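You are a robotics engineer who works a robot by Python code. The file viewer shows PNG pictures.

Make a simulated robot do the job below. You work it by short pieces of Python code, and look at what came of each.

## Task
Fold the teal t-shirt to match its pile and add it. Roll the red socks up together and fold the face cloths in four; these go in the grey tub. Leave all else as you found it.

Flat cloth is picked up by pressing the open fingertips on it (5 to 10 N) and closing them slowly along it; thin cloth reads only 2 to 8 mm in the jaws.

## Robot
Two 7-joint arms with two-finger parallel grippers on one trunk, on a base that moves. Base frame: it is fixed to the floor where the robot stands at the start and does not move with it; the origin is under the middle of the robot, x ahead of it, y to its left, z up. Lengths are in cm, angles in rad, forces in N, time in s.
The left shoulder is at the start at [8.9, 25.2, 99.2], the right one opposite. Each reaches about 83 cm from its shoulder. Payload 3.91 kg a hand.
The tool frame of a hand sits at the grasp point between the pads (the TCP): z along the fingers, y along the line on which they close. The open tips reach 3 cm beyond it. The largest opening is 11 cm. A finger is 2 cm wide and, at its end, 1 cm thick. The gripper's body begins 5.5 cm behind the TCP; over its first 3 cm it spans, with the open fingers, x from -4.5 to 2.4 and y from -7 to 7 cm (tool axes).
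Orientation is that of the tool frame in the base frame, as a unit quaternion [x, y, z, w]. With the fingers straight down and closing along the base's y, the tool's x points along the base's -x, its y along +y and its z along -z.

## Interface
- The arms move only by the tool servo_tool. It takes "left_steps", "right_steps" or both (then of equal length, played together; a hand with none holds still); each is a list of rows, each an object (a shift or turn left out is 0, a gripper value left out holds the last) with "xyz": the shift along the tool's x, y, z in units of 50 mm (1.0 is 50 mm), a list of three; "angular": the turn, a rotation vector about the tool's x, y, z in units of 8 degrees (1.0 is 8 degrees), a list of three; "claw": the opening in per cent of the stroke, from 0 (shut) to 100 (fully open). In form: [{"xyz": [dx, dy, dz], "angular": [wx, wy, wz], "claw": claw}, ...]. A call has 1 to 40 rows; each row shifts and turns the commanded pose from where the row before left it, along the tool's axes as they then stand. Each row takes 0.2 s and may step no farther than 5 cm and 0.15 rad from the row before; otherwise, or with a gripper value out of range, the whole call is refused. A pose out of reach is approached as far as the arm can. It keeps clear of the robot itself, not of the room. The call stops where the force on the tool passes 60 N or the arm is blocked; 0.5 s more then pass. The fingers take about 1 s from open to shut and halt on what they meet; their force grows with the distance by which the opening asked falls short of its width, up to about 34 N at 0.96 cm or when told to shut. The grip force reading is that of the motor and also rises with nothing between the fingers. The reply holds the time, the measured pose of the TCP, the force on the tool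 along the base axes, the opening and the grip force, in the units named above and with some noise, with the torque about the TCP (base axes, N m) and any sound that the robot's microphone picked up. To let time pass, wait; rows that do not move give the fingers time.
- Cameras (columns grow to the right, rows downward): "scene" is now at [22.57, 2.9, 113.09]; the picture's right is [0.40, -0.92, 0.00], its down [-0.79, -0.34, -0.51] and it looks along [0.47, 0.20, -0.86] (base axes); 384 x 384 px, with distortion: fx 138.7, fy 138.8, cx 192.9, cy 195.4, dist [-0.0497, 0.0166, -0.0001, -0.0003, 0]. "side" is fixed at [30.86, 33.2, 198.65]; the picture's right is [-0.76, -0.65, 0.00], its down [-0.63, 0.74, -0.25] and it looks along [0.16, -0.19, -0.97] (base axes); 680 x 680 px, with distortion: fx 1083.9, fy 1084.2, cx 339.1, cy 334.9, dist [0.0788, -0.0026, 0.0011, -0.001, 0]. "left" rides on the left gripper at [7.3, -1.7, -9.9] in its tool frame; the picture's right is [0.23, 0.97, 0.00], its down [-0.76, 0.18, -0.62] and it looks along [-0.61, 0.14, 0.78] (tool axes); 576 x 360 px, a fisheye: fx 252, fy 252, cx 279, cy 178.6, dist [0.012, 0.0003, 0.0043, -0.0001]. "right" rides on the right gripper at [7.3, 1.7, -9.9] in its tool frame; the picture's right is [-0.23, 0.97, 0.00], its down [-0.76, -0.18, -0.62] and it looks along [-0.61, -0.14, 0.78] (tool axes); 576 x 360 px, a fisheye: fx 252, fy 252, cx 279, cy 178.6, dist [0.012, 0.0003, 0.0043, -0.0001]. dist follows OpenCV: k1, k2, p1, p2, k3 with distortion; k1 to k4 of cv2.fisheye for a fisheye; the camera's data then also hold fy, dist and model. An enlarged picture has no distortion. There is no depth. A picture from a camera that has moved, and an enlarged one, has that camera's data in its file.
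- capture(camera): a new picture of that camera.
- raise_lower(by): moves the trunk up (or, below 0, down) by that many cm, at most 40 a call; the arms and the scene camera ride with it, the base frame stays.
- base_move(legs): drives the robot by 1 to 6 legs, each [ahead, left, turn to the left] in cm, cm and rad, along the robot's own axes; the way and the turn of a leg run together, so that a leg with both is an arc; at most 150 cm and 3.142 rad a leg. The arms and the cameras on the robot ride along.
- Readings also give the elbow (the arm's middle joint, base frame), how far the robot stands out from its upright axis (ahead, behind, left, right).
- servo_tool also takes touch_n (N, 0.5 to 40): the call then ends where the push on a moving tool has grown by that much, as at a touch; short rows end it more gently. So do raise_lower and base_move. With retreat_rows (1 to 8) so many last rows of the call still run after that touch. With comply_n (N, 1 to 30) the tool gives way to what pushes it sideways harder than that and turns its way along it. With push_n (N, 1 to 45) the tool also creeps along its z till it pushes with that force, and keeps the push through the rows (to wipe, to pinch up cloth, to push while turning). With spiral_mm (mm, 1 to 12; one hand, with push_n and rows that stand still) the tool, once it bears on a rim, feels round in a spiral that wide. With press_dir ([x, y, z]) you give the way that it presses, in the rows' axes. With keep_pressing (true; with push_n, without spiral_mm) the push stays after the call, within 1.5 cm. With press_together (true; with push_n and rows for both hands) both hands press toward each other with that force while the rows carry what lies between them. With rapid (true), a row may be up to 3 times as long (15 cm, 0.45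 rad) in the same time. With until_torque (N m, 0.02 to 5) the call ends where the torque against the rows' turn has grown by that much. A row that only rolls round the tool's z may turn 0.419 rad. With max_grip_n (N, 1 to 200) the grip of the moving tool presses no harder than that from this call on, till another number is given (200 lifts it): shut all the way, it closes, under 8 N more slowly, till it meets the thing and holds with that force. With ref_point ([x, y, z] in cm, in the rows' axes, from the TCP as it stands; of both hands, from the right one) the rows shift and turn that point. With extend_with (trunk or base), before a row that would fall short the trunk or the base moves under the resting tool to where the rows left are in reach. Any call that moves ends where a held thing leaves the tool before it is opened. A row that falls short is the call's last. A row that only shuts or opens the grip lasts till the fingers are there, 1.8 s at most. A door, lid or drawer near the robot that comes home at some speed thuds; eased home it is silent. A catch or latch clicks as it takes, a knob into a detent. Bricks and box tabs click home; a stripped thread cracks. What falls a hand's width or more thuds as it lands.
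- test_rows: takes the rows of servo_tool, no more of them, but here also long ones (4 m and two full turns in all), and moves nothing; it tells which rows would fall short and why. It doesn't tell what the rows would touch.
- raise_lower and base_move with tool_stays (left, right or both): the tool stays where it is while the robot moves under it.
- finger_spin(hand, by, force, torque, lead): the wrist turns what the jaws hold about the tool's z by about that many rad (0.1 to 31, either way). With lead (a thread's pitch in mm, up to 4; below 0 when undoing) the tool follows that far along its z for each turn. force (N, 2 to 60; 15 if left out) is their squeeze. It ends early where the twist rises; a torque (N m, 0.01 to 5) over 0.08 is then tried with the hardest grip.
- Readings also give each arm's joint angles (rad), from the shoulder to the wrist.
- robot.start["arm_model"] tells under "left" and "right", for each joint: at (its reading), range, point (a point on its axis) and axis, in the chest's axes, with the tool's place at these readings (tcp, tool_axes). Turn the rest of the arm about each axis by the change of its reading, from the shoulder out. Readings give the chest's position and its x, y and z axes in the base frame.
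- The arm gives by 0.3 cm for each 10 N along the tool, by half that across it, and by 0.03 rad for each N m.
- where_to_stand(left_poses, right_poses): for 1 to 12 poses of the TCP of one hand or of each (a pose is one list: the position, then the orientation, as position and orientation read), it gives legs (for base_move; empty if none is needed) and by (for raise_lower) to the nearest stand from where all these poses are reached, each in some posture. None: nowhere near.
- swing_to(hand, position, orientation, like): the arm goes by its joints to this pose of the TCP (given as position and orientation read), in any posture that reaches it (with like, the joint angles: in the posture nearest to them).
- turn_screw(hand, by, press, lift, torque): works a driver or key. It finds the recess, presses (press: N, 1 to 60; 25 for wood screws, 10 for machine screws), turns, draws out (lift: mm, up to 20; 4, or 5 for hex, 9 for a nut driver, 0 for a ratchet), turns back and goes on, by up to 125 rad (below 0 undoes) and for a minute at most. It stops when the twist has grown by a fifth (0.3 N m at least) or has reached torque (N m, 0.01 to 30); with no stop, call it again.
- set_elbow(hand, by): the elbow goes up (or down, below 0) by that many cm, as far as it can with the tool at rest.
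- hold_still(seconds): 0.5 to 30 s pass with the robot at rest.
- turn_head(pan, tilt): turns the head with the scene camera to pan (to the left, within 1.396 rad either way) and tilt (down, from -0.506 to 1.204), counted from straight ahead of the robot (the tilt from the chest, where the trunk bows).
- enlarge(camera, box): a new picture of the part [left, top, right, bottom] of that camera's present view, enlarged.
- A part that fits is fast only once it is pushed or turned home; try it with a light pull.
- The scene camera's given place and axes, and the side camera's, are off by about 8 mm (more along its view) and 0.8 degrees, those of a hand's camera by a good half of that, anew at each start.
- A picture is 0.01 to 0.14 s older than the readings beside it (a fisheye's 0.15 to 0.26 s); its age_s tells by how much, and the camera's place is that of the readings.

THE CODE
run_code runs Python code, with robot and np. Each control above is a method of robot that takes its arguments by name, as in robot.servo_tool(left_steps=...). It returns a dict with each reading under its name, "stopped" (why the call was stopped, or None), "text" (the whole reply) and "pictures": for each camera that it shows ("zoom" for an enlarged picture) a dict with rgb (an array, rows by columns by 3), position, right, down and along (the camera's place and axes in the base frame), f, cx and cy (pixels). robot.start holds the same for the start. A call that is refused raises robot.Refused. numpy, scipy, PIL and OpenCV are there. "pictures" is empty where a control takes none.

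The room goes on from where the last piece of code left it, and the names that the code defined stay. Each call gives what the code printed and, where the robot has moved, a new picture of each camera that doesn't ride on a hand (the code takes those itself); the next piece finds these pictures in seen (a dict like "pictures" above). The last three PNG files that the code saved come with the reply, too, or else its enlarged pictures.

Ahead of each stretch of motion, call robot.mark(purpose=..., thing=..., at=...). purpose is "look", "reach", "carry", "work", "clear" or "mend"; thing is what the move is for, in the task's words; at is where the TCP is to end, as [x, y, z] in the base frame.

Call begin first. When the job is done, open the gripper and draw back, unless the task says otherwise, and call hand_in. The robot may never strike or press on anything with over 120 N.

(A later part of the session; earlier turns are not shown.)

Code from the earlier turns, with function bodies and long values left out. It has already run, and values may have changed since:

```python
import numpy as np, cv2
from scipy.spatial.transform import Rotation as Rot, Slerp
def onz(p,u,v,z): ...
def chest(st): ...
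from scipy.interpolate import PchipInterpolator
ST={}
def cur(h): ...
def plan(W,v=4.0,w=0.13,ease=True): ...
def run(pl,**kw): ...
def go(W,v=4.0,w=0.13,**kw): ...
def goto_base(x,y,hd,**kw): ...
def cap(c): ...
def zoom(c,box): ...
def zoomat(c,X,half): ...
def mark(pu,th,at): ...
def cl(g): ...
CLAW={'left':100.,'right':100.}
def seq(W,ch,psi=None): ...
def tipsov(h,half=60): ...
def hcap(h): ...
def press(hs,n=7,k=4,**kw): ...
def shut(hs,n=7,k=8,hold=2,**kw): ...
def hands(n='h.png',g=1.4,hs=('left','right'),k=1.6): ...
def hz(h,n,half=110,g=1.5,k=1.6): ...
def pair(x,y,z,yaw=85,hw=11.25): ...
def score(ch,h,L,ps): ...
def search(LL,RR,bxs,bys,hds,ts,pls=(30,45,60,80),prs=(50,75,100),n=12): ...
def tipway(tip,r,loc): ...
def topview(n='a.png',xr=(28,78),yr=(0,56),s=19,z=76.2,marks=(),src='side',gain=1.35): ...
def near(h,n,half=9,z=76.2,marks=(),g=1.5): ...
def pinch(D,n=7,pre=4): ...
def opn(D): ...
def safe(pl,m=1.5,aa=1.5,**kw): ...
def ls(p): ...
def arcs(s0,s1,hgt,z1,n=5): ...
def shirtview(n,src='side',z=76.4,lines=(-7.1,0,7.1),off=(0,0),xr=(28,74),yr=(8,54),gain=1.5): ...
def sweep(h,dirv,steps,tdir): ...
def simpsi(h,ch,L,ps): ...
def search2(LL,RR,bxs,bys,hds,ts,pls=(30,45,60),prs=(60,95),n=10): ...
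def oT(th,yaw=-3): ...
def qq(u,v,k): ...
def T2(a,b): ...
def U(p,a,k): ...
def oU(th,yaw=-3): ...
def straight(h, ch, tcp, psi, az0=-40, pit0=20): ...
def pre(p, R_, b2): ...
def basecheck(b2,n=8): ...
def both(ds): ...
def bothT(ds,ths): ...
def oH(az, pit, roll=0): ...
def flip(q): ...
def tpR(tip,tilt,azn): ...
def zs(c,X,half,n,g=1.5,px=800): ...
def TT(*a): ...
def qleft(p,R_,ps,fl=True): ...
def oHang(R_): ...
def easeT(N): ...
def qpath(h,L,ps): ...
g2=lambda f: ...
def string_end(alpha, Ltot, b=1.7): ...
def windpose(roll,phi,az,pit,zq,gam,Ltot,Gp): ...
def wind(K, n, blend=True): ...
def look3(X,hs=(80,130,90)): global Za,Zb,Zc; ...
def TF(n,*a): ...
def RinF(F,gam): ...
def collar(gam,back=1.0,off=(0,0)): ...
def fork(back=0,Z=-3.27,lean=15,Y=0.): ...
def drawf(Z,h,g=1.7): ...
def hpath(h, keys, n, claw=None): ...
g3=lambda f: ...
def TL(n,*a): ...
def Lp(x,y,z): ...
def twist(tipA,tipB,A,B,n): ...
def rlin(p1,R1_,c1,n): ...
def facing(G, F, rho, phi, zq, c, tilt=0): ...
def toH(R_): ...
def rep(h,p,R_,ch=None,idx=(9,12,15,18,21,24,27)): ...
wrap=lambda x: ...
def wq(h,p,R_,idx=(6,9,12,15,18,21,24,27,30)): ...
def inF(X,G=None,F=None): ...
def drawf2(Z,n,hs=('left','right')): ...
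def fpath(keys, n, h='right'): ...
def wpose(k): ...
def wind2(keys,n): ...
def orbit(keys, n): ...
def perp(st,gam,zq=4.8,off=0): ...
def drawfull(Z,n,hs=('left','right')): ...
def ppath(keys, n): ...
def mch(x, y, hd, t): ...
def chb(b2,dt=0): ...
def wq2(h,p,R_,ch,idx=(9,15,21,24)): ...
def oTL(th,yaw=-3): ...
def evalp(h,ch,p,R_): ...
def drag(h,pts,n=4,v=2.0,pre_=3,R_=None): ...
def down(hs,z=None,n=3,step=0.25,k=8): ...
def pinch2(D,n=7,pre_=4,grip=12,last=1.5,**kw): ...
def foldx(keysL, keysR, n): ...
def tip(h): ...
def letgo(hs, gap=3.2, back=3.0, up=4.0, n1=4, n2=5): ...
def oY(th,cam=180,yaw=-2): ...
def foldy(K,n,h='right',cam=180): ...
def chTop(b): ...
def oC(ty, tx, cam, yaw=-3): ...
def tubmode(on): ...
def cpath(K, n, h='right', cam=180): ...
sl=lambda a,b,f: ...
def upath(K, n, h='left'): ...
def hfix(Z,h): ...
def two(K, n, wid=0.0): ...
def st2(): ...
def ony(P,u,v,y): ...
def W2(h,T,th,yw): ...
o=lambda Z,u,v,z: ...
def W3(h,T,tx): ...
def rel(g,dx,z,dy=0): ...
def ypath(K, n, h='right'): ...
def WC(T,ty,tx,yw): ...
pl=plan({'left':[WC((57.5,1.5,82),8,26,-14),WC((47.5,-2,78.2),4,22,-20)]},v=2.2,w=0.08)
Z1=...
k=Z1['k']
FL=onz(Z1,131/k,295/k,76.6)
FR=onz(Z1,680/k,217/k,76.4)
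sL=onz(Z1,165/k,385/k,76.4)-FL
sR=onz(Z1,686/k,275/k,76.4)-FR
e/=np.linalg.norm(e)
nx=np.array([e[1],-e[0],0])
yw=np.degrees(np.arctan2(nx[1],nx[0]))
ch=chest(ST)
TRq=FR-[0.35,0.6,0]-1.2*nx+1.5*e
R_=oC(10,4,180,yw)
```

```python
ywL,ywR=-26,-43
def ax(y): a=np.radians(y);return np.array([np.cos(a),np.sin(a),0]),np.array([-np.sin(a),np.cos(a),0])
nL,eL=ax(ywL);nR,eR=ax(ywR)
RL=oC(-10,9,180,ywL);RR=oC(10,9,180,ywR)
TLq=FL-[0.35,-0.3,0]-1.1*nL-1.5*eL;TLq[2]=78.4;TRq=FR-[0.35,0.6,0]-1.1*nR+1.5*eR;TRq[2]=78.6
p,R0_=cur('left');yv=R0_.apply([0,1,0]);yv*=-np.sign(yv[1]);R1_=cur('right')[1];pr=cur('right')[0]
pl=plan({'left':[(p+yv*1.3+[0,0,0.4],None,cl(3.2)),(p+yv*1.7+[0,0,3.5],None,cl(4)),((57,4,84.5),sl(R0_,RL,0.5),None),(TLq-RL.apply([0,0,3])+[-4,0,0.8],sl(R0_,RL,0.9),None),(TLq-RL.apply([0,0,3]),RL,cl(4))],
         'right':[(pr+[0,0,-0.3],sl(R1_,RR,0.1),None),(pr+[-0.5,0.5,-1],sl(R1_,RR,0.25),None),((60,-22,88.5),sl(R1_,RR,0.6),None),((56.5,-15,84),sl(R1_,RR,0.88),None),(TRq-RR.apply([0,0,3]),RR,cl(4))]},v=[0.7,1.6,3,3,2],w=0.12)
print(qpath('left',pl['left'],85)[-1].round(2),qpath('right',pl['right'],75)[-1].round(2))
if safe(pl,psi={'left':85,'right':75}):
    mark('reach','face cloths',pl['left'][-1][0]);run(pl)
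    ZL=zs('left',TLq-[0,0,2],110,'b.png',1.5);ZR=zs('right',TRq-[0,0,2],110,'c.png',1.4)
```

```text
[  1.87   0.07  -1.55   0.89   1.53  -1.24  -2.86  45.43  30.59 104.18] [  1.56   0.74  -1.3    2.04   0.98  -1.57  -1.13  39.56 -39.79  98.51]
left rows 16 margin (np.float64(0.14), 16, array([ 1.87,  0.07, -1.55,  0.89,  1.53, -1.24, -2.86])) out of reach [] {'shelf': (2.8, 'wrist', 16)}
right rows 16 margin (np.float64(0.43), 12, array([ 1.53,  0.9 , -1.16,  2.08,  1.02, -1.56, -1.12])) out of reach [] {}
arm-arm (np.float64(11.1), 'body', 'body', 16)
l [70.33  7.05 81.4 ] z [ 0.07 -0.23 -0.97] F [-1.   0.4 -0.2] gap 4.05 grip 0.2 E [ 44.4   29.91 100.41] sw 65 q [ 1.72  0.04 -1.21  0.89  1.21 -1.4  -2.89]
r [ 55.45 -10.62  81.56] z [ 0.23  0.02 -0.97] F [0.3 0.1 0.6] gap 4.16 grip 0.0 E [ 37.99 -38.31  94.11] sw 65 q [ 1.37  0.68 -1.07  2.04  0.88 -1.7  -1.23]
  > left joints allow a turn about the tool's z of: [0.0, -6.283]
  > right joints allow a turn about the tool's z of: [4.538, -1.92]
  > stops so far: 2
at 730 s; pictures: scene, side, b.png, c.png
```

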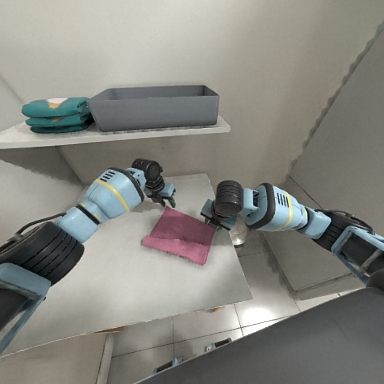

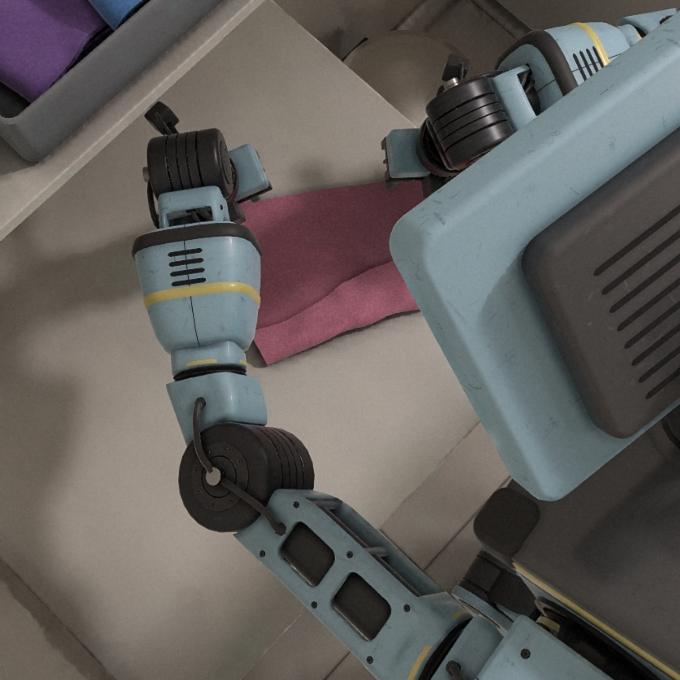

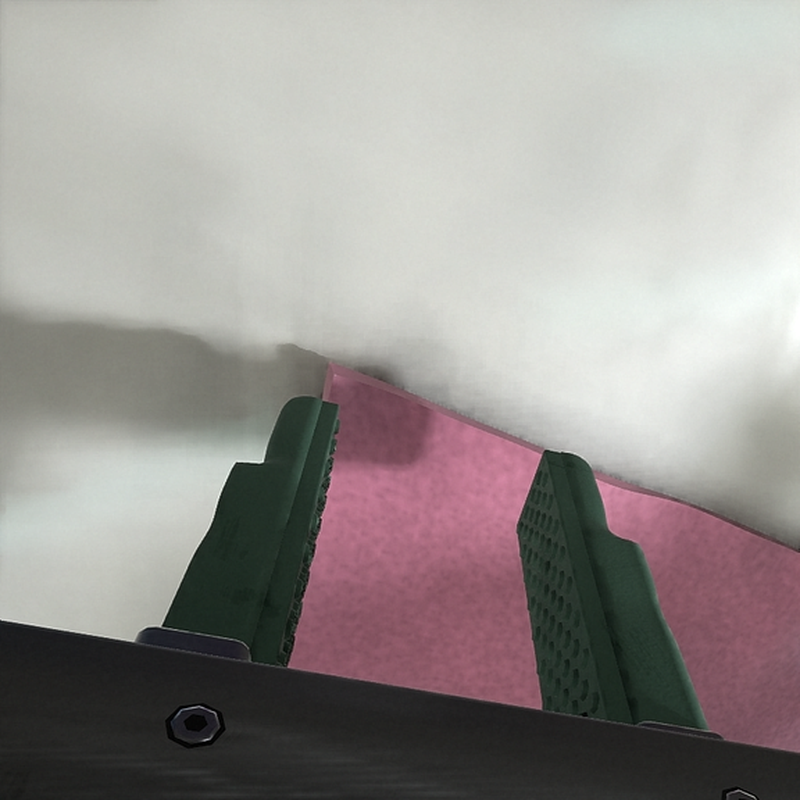

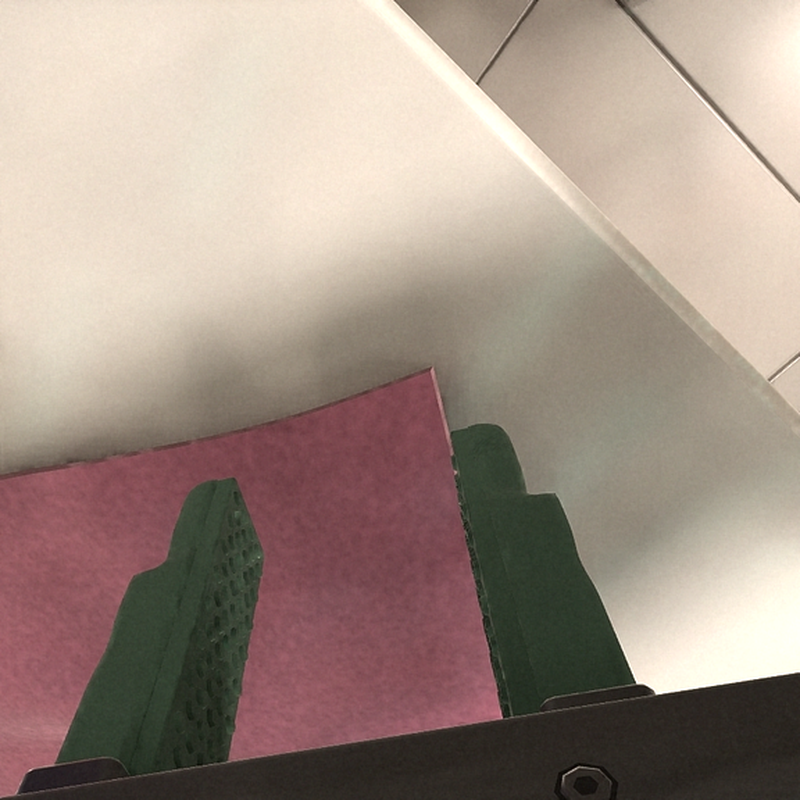

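```python
cL=onz(ZL,330/ZL['k'],367/ZL['k'],76.6);fL=onz(ZL,545/ZL['k'],452/ZL['k'],76.3);sLp=onz(ZL,322/ZL['k'],398/ZL['k'],76.5)
cR=onz(ZR,432/ZR['k'],371/ZR['k'],76.5);fR=onz(ZR,220/ZR['k'],437/ZR['k'],76.4);sRp=onz(ZR,452/ZR['k'],455/ZR['k'],76.4)
for h,n_,e_,pts in(('left',nL,eL,(cL,fL,sLp)),('right',nR,eR,(cR,fR,sRp))):
    print(h,[(round((q-tip(h))@n_,2),round((q-tip(h))@e_,2)) for q in pts],pts[0])
```

```text
left [(np.float64(1.38), np.float64(1.98)), (np.float64(0.06), np.float64(-3.33)), (np.float64(0.69), np.float64(2.05))] [72.64  7.54 76.6 ]
right [(np.float64(1.76), np.float64(-1.59)), (np.float64(1.03), np.float64(3.59)), (np.float64(-0.14), np.float64(-1.72))] [ 56.35 -12.92  76.5 ]
at 730 s; pictures: none, as the robot has not moved
```

```python
TL2=tip('left')+0.55*eL-0.1*nL;TL2[2]=76.6;TR2=tip('right')-0.15*eR+0.4*nR;TR2[2]=76.65
pL=TL2-RL.apply([0,0,3]);pR=TR2-RR.apply([0,0,3])
pl=plan({'left':[(pL+[0,0,0.9],RL,None),(pL,None,None)],'right':[(pR+[0,0,0.9],RR,None),(pR,None,None)]},v=[0.8,0.4],w=0.06)
if safe(pl,psi={'left':68,'right':65}):
    mark('reach','face cloths',pL);r=run(pl)
    ZL=zs('left',tip('left'),110,'a.png',1.5)
    if not r['stopped']:
        mark('work','face cloths',pL);r=pinch2({'left':1,'right':-1},n=7,pre_=3,grip=24)
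    ZL=zs('left',tip('left'),110,'b.png',1.5);ZR=zs('right',tip('right'),110,'c.png',1.5)
```

```text
left rows 5 margin (np.float64(0.1), 5, array([ 1.74,  0.05, -1.32,  0.85,  1.3 , -1.33, -2.91])) out of reach [] {'shelf': (2.8, 'wrist', 0)}
right rows 5 margin (np.float64(0.32), 0, array([ 1.39,  0.68, -1.09,  2.04,  0.89, -1.69, -1.22])) out of reach [] {}
arm-arm (np.float64(10.9), 'body', 'body', 0)
l [70.54  7.56 79.55] z [ 0.06 -0.23 -0.97] F [-0.5  0.1  0.1] gap 4.05 grip 0.0 E [44.2  29.5  99.69] sw 65 q [ 1.7   0.03 -1.21  0.84  1.21 -1.37 -2.93]
r [ 55.71 -11.06  79.63] z [ 0.23  0.03 -0.97] F [0.4 0.3 0.9] gap 4.16 grip 0.0 E [ 37.3  -38.71  93.61] sw 65 q [ 1.34  0.69 -1.08  2.01  0.85 -1.65 -1.26]
  > left joints allow a turn about the tool's z of: [0.0, -6.283]
  > right joints allow a turn about the tool's z of: [4.712, -1.92]
  > stops so far: 2
l [69.75  5.8  78.94] z [ 0.06 -0.22 -0.97] F [-1.6  2.5  6.4] gap 0.41 grip 21.3 E [44.01 28.4  99.42] sw 65 q [ 1.69  0.   -1.22  0.84  1.19 -1.36 -2.9 ]
r [57.02 -9.72 79.17] z [ 0.23  0.03 -0.97] F [-0.4 -1.3  6.6] gap 0.35 grip 21.5 E [ 38.2  -37.21  93.31] sw 65 q [ 1.36  0.64 -1.09  1.94  0.84 -1.64 -1.27]
  > left joints allow a turn about the tool's z of: [0.0, -6.109]
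  > right joints allow a turn about the tool's z of: [4.887, -1.92]
  > stops so far: 2
at 734 s; pictures: scene, side, a.png, b.png, c.png
```

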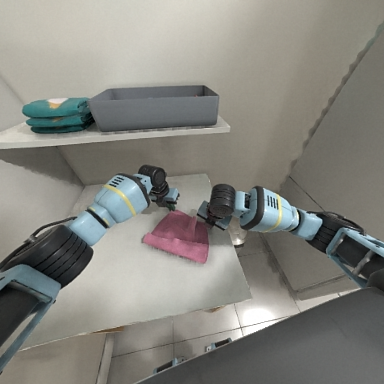

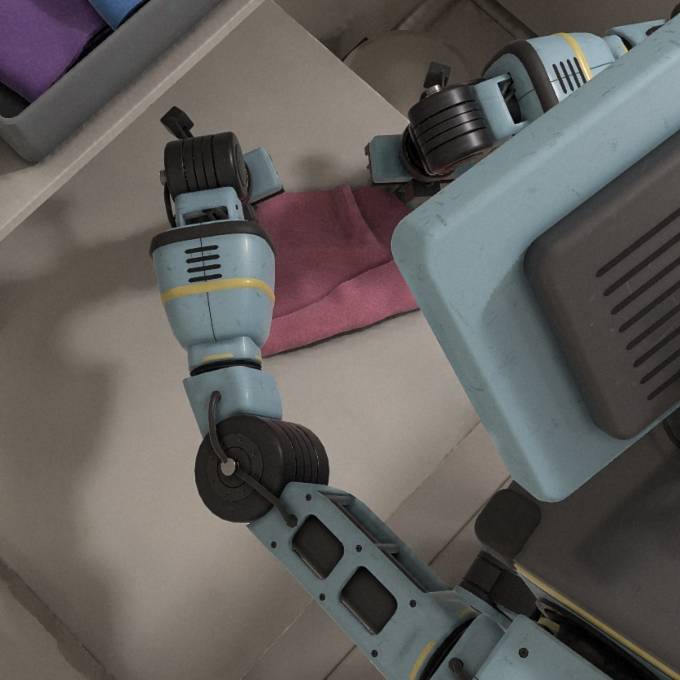

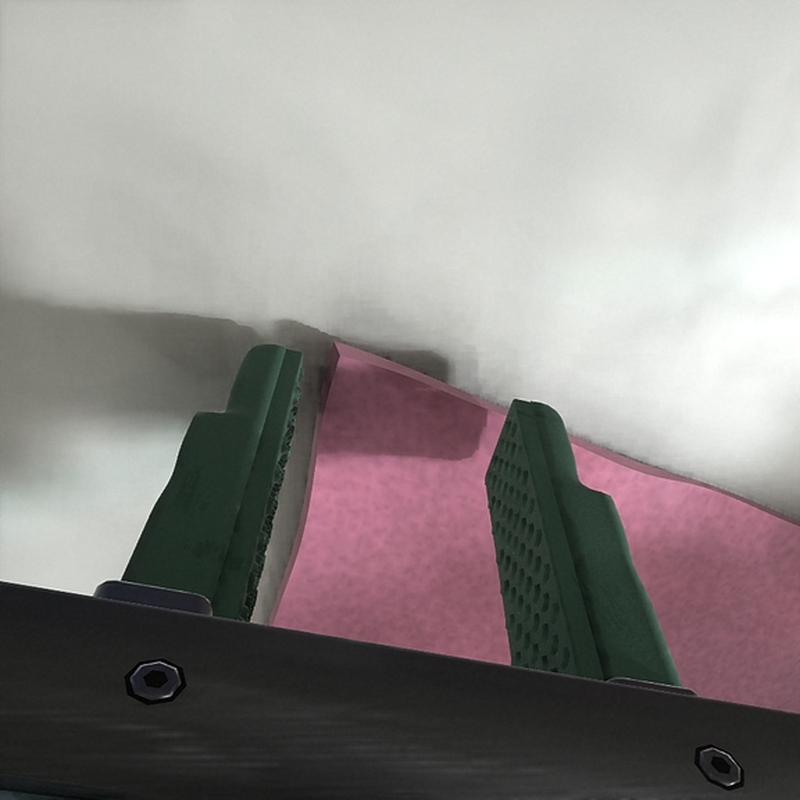

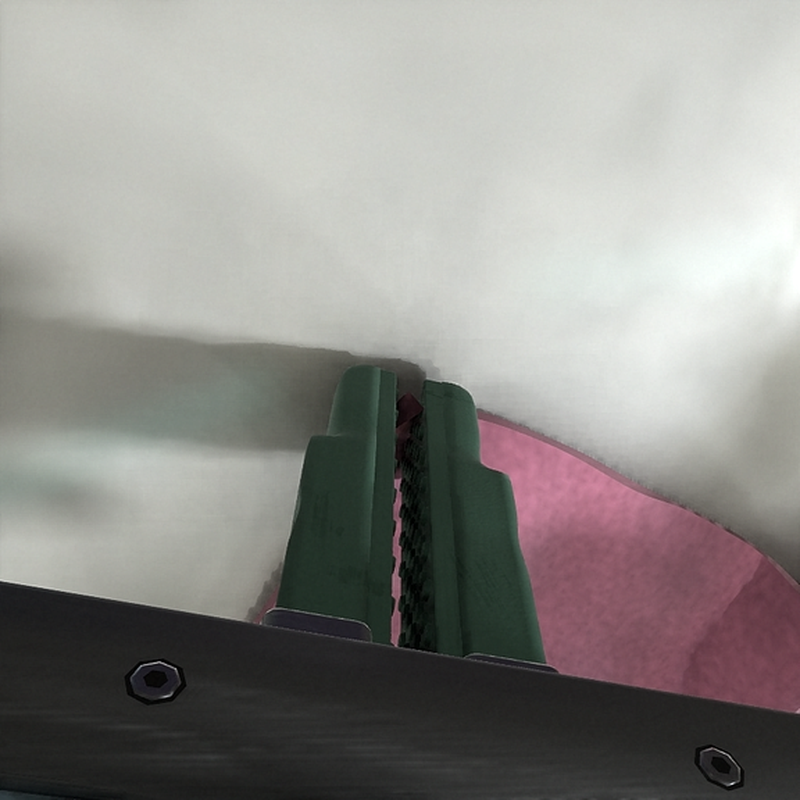

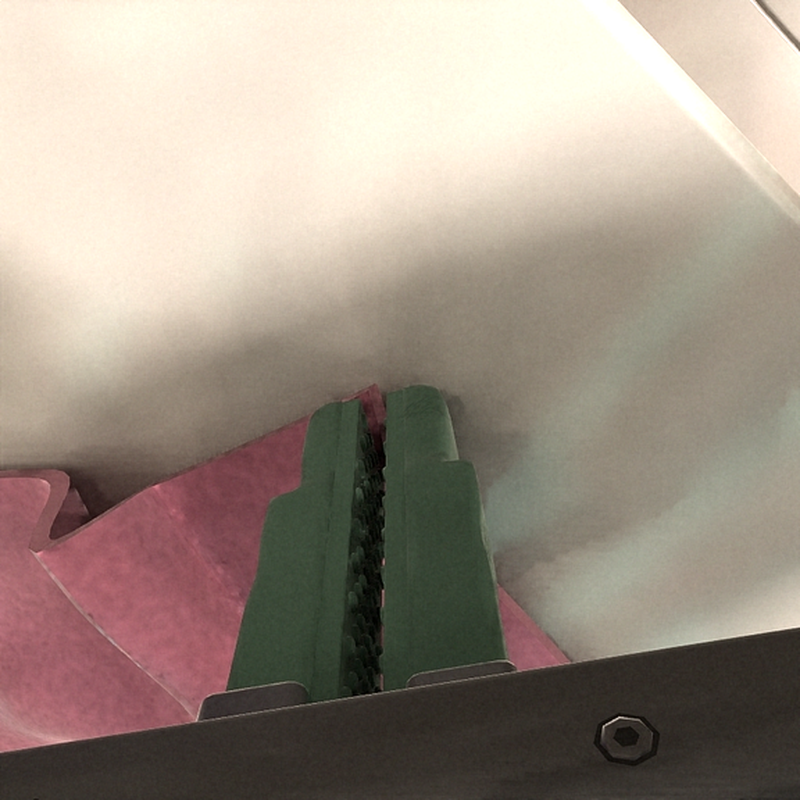

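```python
def two2(K,n):
    # keys: fraction, centre x,y, tip z, tilt to +x, yaw of the line, spacing, extra yaw left, right
    fs=easeT(n);A=PchipInterpolator([k[0] for k in K],np.array([k[1:] for k in K],float))(fs);out={}
    for h,s in(('left',1),('right',-1)):
        L=[]
        for a in A:
            y=np.radians(a[4]);T=np.array(a[:3])+s*a[5]/2*np.array([-np.sin(y),np.cos(y),0]);R_=oC(-10*s,a[3],180,a[4]+(a[6] if s>0 else a[7]));L.append((T-R_.apply([0,0,3]),R_,CLAW[h]))
        p,R_=cur(h);dp=p-L[0][0];dR=(R_*L[0][1].inv()).as_rotvec()
        out[h]=[(a+dp*(1-f),Rot.from_rotvec(dR*(1-f))*b,c) for (a,b,c),f in zip(L,fs)]
        print(h,'start off',dp.round(1),np.degrees(np.linalg.norm(dR)).round(1),'max step',round(max((x[1].inv()*y[1]).magnitude() for x,y in zip(out[h][:-1],out[h][1:])),3),round(max(np.linalg.norm(x[0]-y[0]) for x,y in zip(out[h][:-1],out[h][1:])),1))
    return out
def st3(tx,rl,rr):
    a,b=tip('left'),tip('right');c=(a+b)/2;d=a-b
    return (*c,tx,float(np.degrees(np.arctan2(-d[0],d[1]))),float(np.linalg.norm(d[:2])),rl,rr)
s0=st3(9,13.6,-3.4);print(np.round(s0,1))
pl=two2([(0,*s0),(.45,61,-2,79.2,11,-32,20,12,-3),(1,58.5,-1.2,86,14,-18,21.3,9,-3)],9)
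if safe(pl,psi={'left':70,'right':70}):
    mark('work','face cloths',pl['left'][-1][0]);run(pl)
    Zc=zs('scene',(56,0,81),60,'c.png',1.4);hands('h.png')
```

```text
[ 63.8  -2.3  76.1   9.  -39.6  19.2  13.6  -3.4]
left start off [ 0.   0.  -0.1] 0.1 max step 0.05 2.2
right start off [-0.  -0.   0.1] 0.4 max step 0.063 1.8
left rows 9 margin (np.float64(0.12), 0, array([ 1.73,  0.02, -1.33,  0.84,  1.29, -1.31, -2.88])) out of reach [] {'shelf': (5.2, 'wrist', 2)}
right rows 9 margin (np.float64(0.32), 9, array([ 1.56,  0.79, -1.1 ,  2.18,  1.06, -1.69, -1.52])) out of reach [] {}
arm-arm (np.float64(7.9), 'body', 'body', 0)
l [61.19  9.6  88.54] z [ 0.21 -0.21 -0.96] F [-0.7  0.2 -0.1] gap 0.41 grip 21.3 E [42.4  39.5  99.11] sw 65 q [ 1.67  0.34 -1.16  1.67  1.09 -1.58 -2.19]
r [ 54.42 -11.53  88.58] z [ 0.28  0.07 -0.96] F [0.4 0.3 0.7] gap 0.27 grip 18.0 E [ 38.7  -40.48  98.11] sw 65 q [ 1.5   0.76 -1.03  2.17  1.03 -1.74 -1.55]
  > left joints allow a turn about the tool's z of: [0.873, -5.585]
  > right joints allow a turn about the tool's z of: [4.712, -1.571]
  > stops so far: 2
at 736 s; pictures: scene, side, c.png, h.png
```

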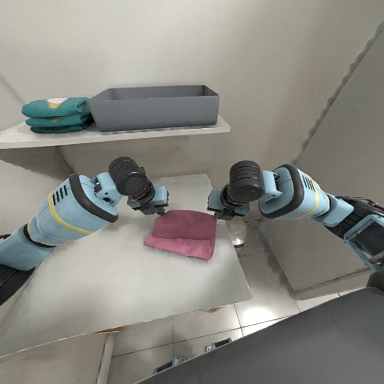

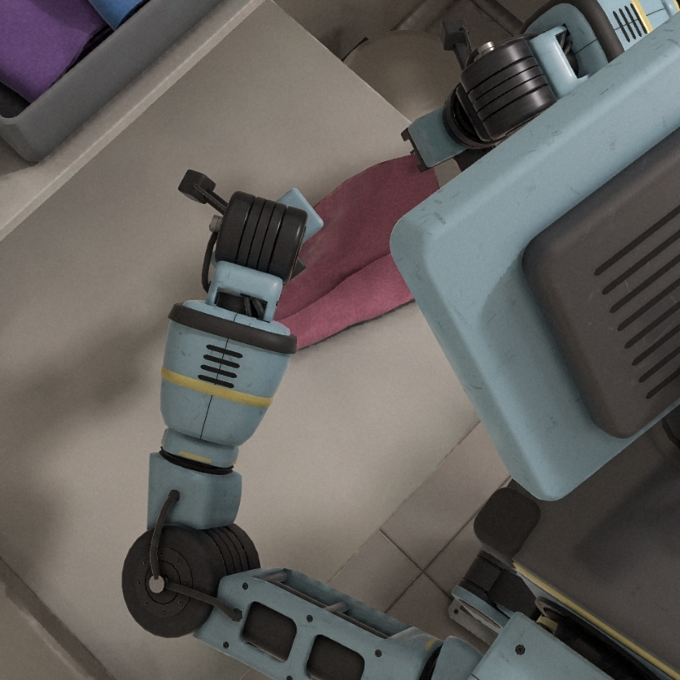

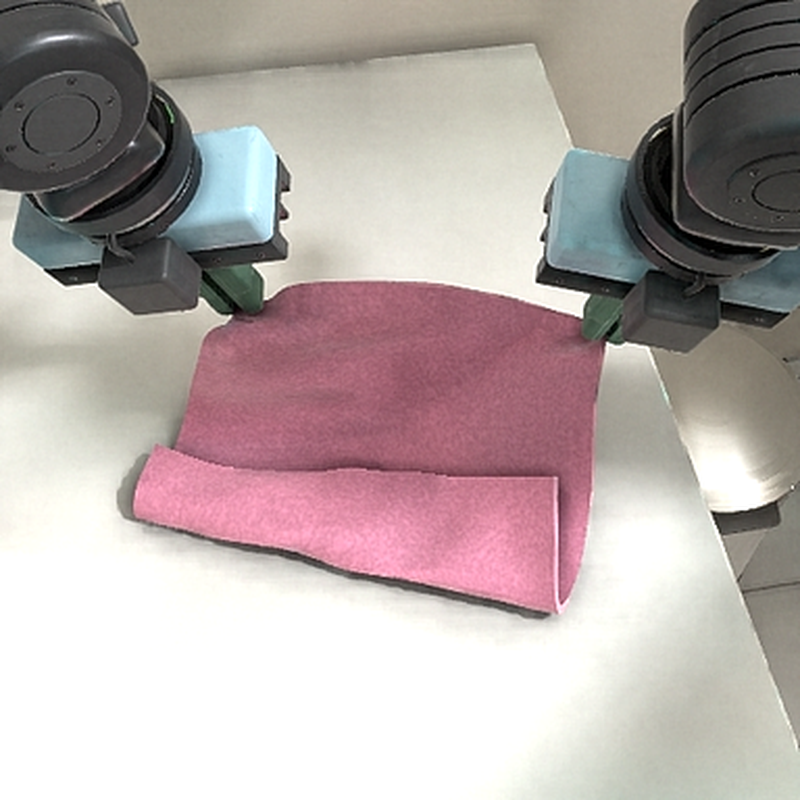

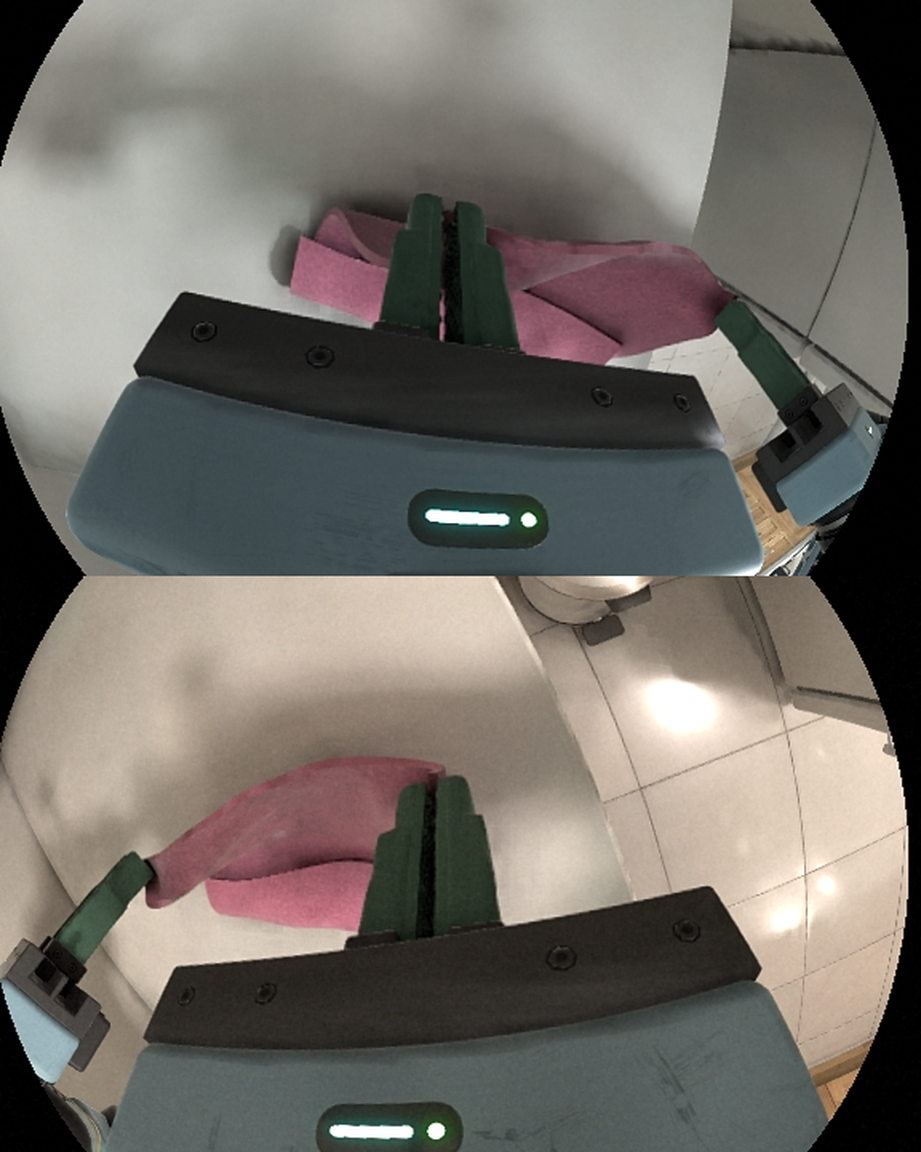

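```python
s0=st3(14,9,-3)
pl=two2([(0,*s0),(.5,59,-0.6,95,19,-8,21.6,7,-3),(1,60.5,-0.2,104,24,-2,21.8,5,-3)],11)
if safe(pl,psi={'left':85,'right':85}):
    mark('work','face cloths',pl['left'][-1][0]);run(pl)
    Zc=zs('scene',(60,0,91),75,'c.png',1.3);hands('h.png');PL=hcap('left');PR=hcap('right');PL['k']=PR['k']=1.6
```

```text
left start off [ 0. -0. -0.] 0.2 max step 0.037 1.9
right start off [0. 0. 0.] 0.7 max step 0.043 1.9
left rows 11 margin (np.float64(0.45), 11, array([ 2.22,  0.44, -1.35,  1.82,  1.39, -1.56, -1.8 ])) out of reach [] {'shelf': (5.4, 'cam', 3)}
right rows 11 margin (np.float64(0.34), 2, array([ 1.93,  0.85, -1.45,  2.18,  1.22, -1.49, -1.49])) out of reach [] {}
arm-arm (np.float64(10.0), 'body', 'body', 0)
l [ 59.65  11.14 106.73] z [ 0.41 -0.15 -0.9 ] F [-0.5  0.2 -0.3] gap 0.41 grip 21.0 E [ 44.11  41.   110.91] sw 70 q [ 2.03  0.38 -1.12  1.82  1.24 -1.75 -1.84]
r [ 58.85 -11.62 106.75] z [ 0.42  0.14 -0.9 ] F [0.3 0.4 0.7] gap 0.24 grip 20.1 E [ 42.19 -40.2  109.41] sw 70 q [ 1.95  0.75 -1.    2.05  1.32 -1.78 -1.87]
  > left joints allow a turn about the tool's z of: [1.222, -4.887]
  > right joints allow a turn about the tool's z of: [4.887, -1.047]
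  > stops so far: 2
at 741 s; pictures: scene, side, c.png, h.png
```

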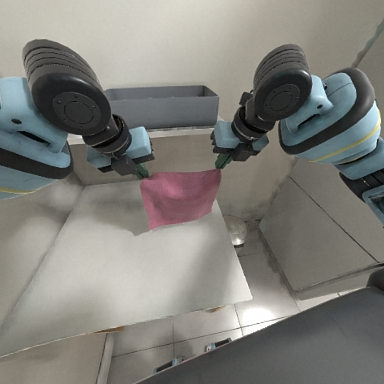

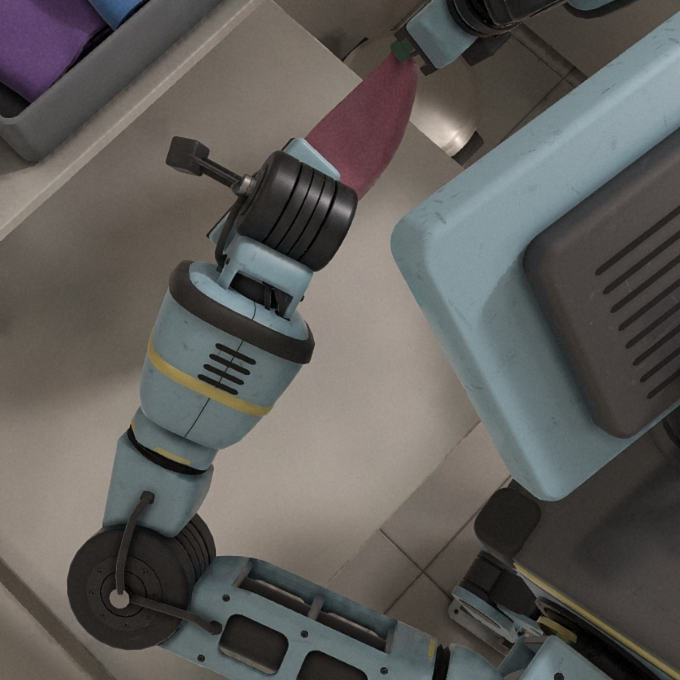

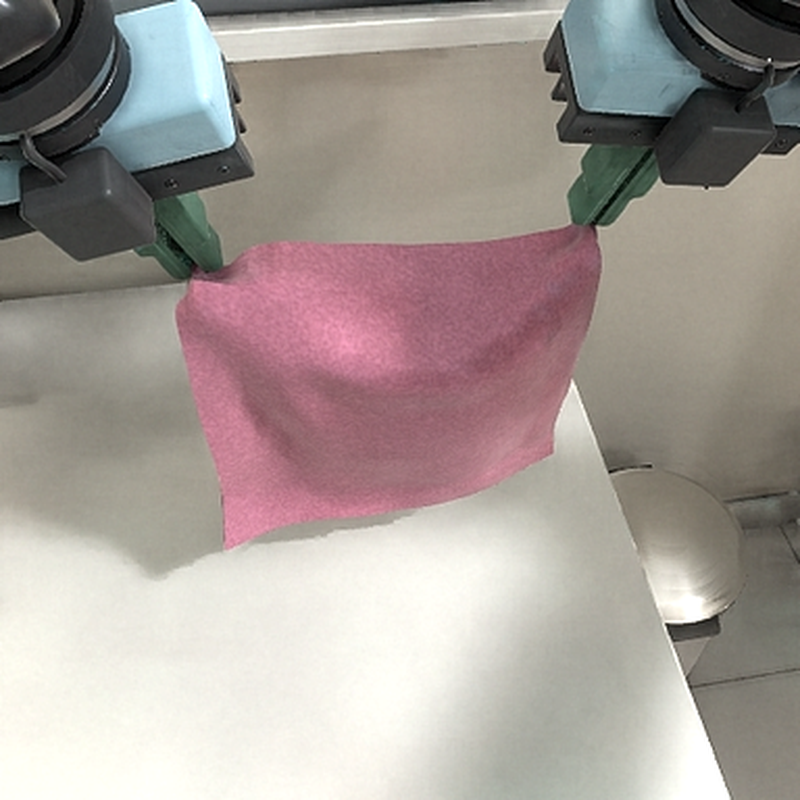

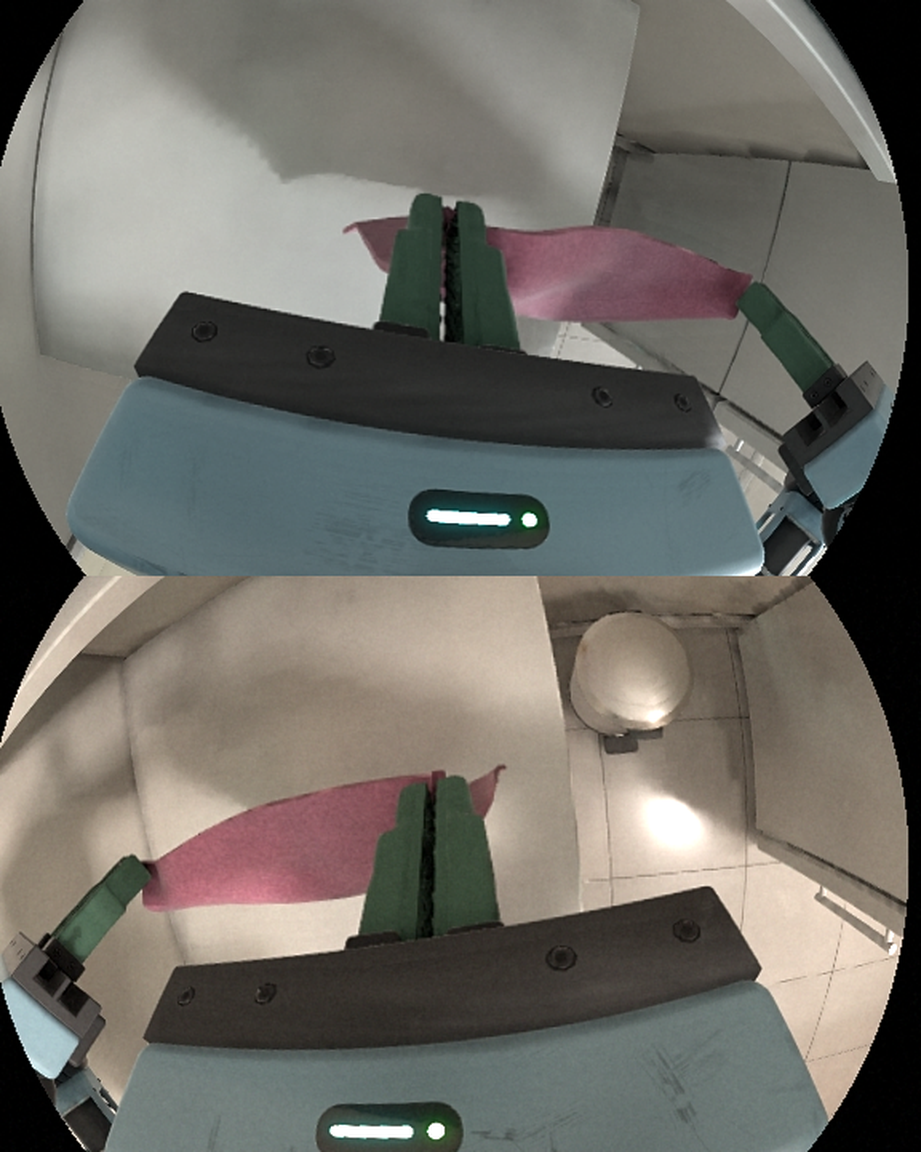

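```python
BL_=TT((Zc,(227,549)),(PL,(344,231)));BR_=TT((Zc,(553,452)),(PR,(505,767-576)));print(tip('left'),tip('right'))
```

```text
[56.92 13.57 81.85] [0.04, 0.04]
[ 60.43 -11.36  82.17] [0.2, 0.2]
[ 60.88  10.68 104.03] [ 60.11 -11.19 104.06]
at 741 s; pictures: none, as the robot has not moved
```

```python
s0=st3(24,5,-3)
pl=two2([(0,*s0),(.3,64,-0.8,100.2,31,-2,21.9,5,-3),(.45,63.8,-1,98,30,-2,21.9,5,-3),(.7,60,-1,96,26,-2,21.9,5,-3),(1,55,-1,93.3,20,-2,21.9,4,-3)],14)
if safe(pl,psi={'left':78,'right':75}):
    mark('work','face cloths',pl['left'][-1][0]);run(pl)
    Zc=zs('scene',(57,0,83),70,'c.png',1.3);hands('h.png');PL=hcap('left');PR=hcap('right');PL['k']=PR['k']=1.6
```

```text
left start off [-0. -0. -0.] 0.2 max step 0.046 1.6
right start off [-0. -0.  0.] 0.6 max step 0.045 1.6
left rows 14 margin (np.float64(0.38), 0, array([ 2.14,  0.42, -1.26,  1.82,  1.33, -1.63, -1.81])) out of reach [] {'shelf': (5.8, 'cam', 6), 'lwall': (5.5, 'elbow', 14)}
right rows 14 margin (np.float64(0.24), 14, array([ 1.77,  0.89, -1.13,  2.28,  1.23, -1.62, -1.75])) out of reach [] {'shelf': (5.2, 'cam', 6)}
arm-arm (np.float64(10.6), 'body', 'body', 3)
l [54.34 10.39 96.07] z [ 0.34 -0.16 -0.93] F [-0.5  0.  -0.3] gap 0.41 grip 20.8 E [ 42.8   42.5  104.39] sw 70 q [ 1.83  0.43 -1.22  2.04  1.14 -1.68 -1.71]
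r [ 53.46 -12.34  95.98] z [ 0.35  0.14 -0.93] F [0.3 0.4 0.8] gap 0.24 grip 19.0 E [ 38.69 -43.3  104.09] sw 70 q [ 1.71  0.87 -1.07  2.28  1.21 -1.67 -1.76]
  > left joints allow a turn about the tool's z of: [1.396, -4.887]
  > right joints allow a turn about the tool's z of: [4.887, -1.222]
  > stops so far: 2
at 744 s; pictures: scene, side, c.png, h.png
```

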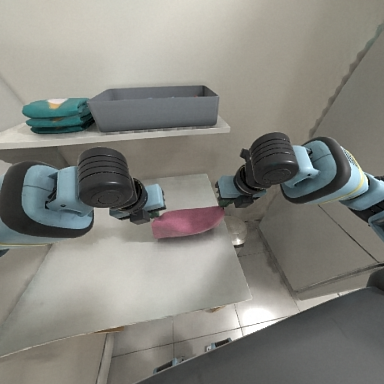

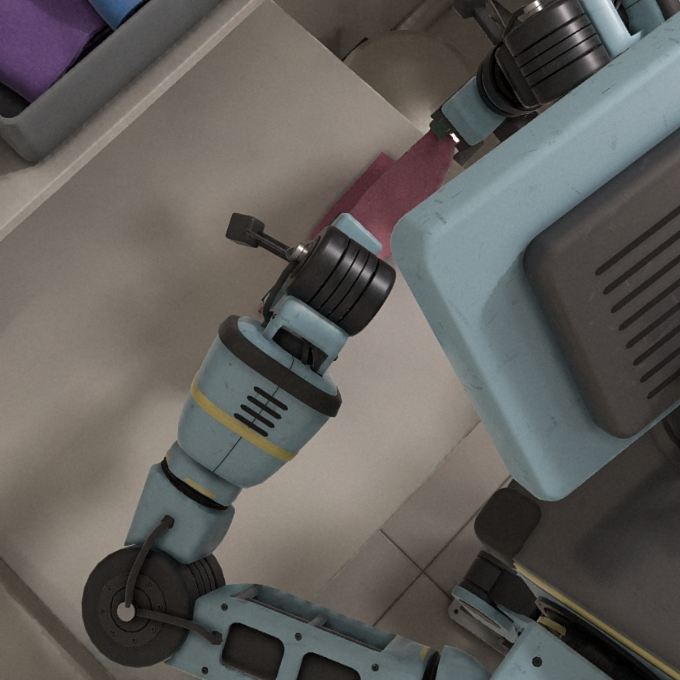

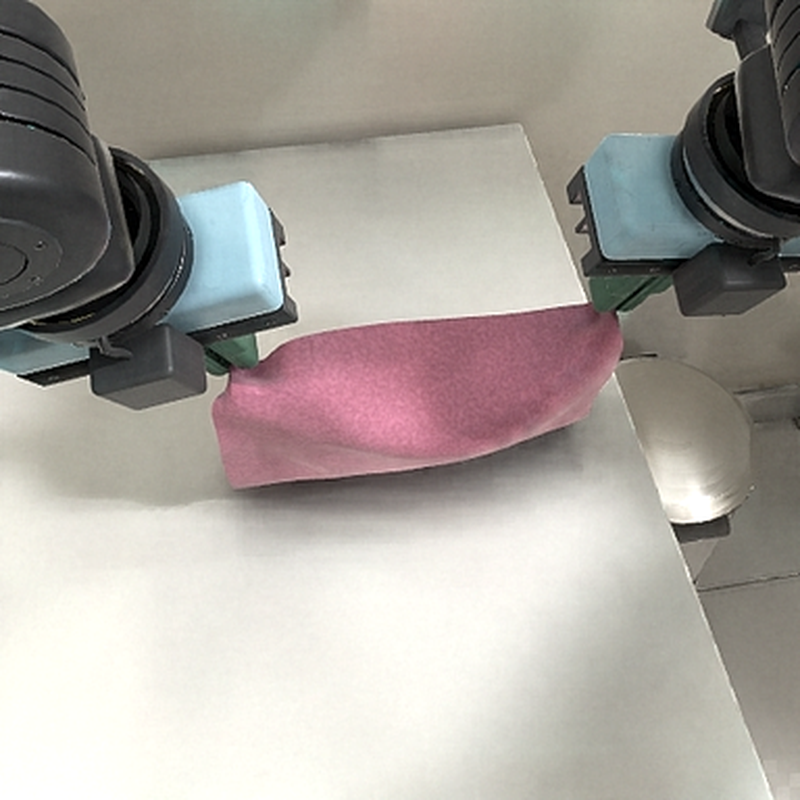

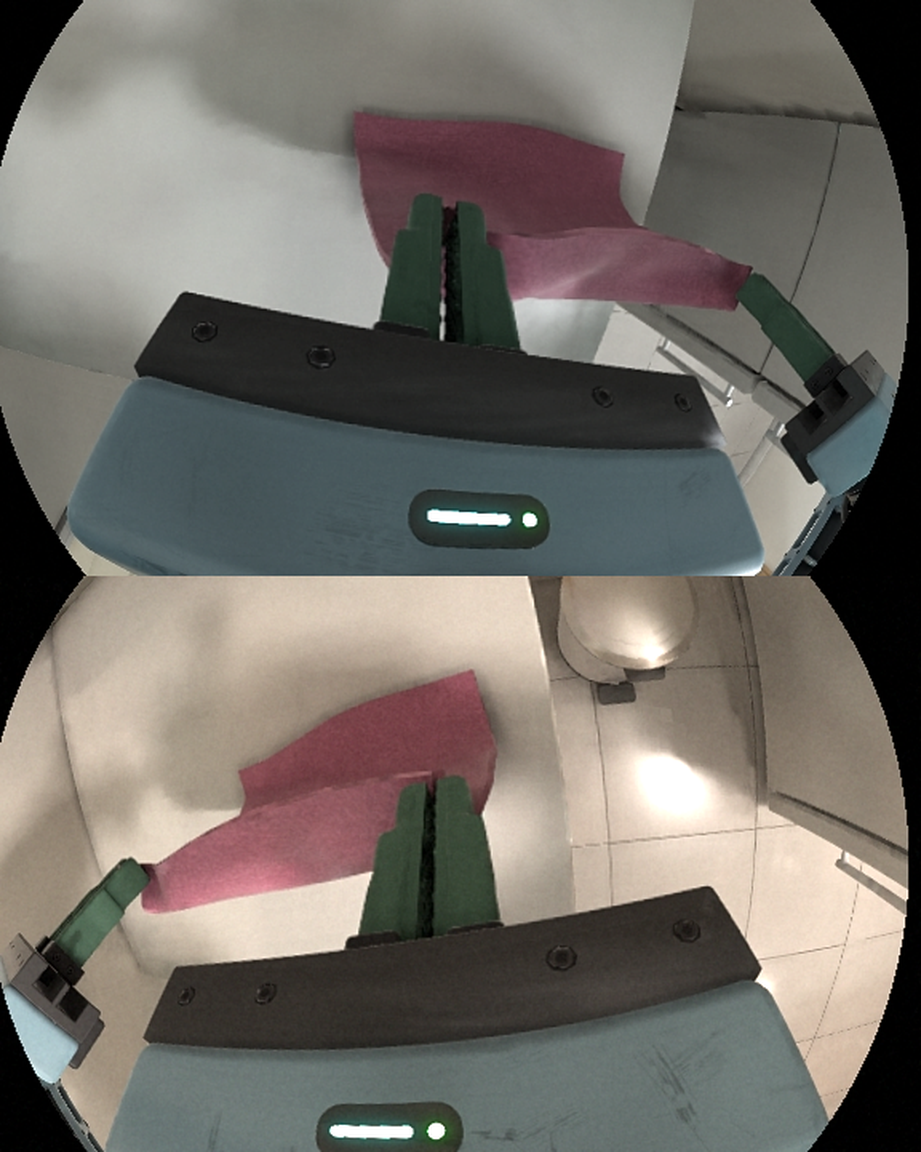

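```python
print('L cam',o(PL,355,113,76.4),o(PL,500,122,76.4),o(PL,623,154,76.4),'side',o(PL,360,175,76.5))
print('R cam',o(PR,240,770-576,76.4),o(PR,350,709-576,76.4),o(PR,473,670-576,76.4),'side',o(PR,490,725-576,76.5))
Z1=zs('side',(60,0,77),150,'a.png',1.6)
```

```text
L cam [60.1 13.5 76.4] [61.6  2.1 76.4] [ 62.  -10.6  76.4] side [55.5 12.4 76.5]
R cam [59.8 12.4 76.4] [61.4 -1.2 76.4] [ 61.5 -11.9  76.4] side [ 57.1 -12.2  76.5]
at 744 s; pictures: a.png
```

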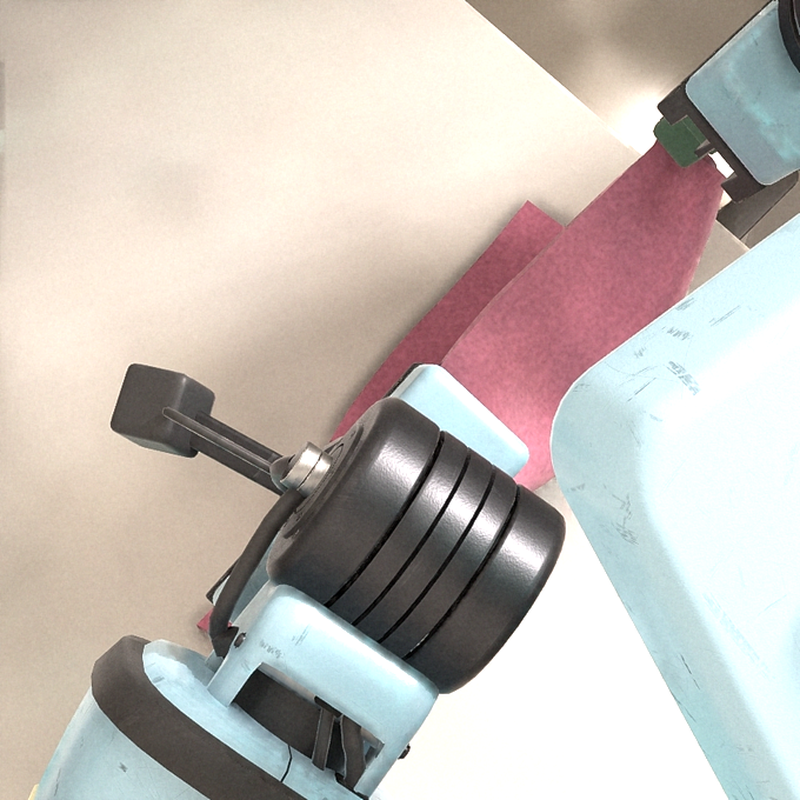

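```python
s0=st3(20,4,-3)
pl=two2([(0,*s0),(.3,51.2,-0.1,88,12,2,22,3,-3),(.55,53.6,0.2,85.8,12,3,22.1,3,-3),(.8,57.6,0.6,82.3,10,3,22.2,3,-3),(1,59.6,0.8,78.6,8,2.6,22.2,3,-3)],17)
print(qpath('right',pl['right'],72)[::3].round(2))
if safe(pl,psi={'left':72,'right':72}):
    mark('work','face cloths',pl['left'][-1][0]);run(pl)
    Zc=zs('scene',(55,0,77),52,'a.png',1.3);ZL=zs('left',tip('left')-[1,0,1.5],130,'b.png',1.5);ZR=zs('right',tip('right')-[1,0,1.5],130,'c.png',1.5)
```

```text
left start off [0. 0. 0.] 0.1 max step 0.044 1.8
right start off [ 0. -0. -0.] 0.2 max step 0.046 1.5
[[  1.67   0.85  -1.01   2.28   1.2   -1.7   -1.77  38.71 -42.9  103.08]
 [  1.6    0.86  -1.03   2.29   1.23  -1.68  -1.79  38.02 -43.04 101.59]
 [  1.55   0.85  -1.05   2.26   1.21  -1.65  -1.84  37.6  -42.88 100.31]
 [  1.54   0.83  -1.07   2.18   1.18  -1.61  -1.91  37.89 -42.29  99.73]
 [  1.53   0.78  -1.1    2.03   1.15  -1.56  -2.    38.58 -41.12  98.99]
 [  1.51   0.73  -1.13   1.89   1.14  -1.51  -2.07  39.17 -39.78  97.98]]
left rows 17 margin (np.float64(0.3), 1, array([ 1.8 ,  0.43, -1.2 ,  2.05,  1.13, -1.7 , -1.7 ])) out of reach [] {'lwall': (5.3, 'elbow', 8)}
right rows 17 margin (np.float64(0.23), 3, array([ 1.6 ,  0.86, -1.03,  2.29,  1.23, -1.68, -1.79])) out of reach [] {}
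arm-arm (np.float64(10.9), 'body', 'body', 0)
l [58.59 12.47 81.53] z [ 0.16 -0.15 -0.98] F [-0.6  0.   0.1] gap 0.38 grip 21.2 E [40.82 42.4  98.  ] sw 70 q [ 1.63  0.43 -1.32  1.71  1.09 -1.47 -1.9 ]
r [ 59.7  -10.83  81.61] z [ 0.14  0.17 -0.97] F [0.3 0.4 1. ] gap 0.24 grip 19.4 E [ 39.7  -39.61  98.59] sw 75 q [ 1.56  0.73 -1.22  1.83  1.16 -1.44 -2.08]
  > left joints allow a turn about the tool's z of: [1.222, -5.585]
  > right joints allow a turn about the tool's z of: [5.585, -0.873]
  > stops so far: 2
at 748 s; pictures: scene, side, a.png, b.png, c.png
```

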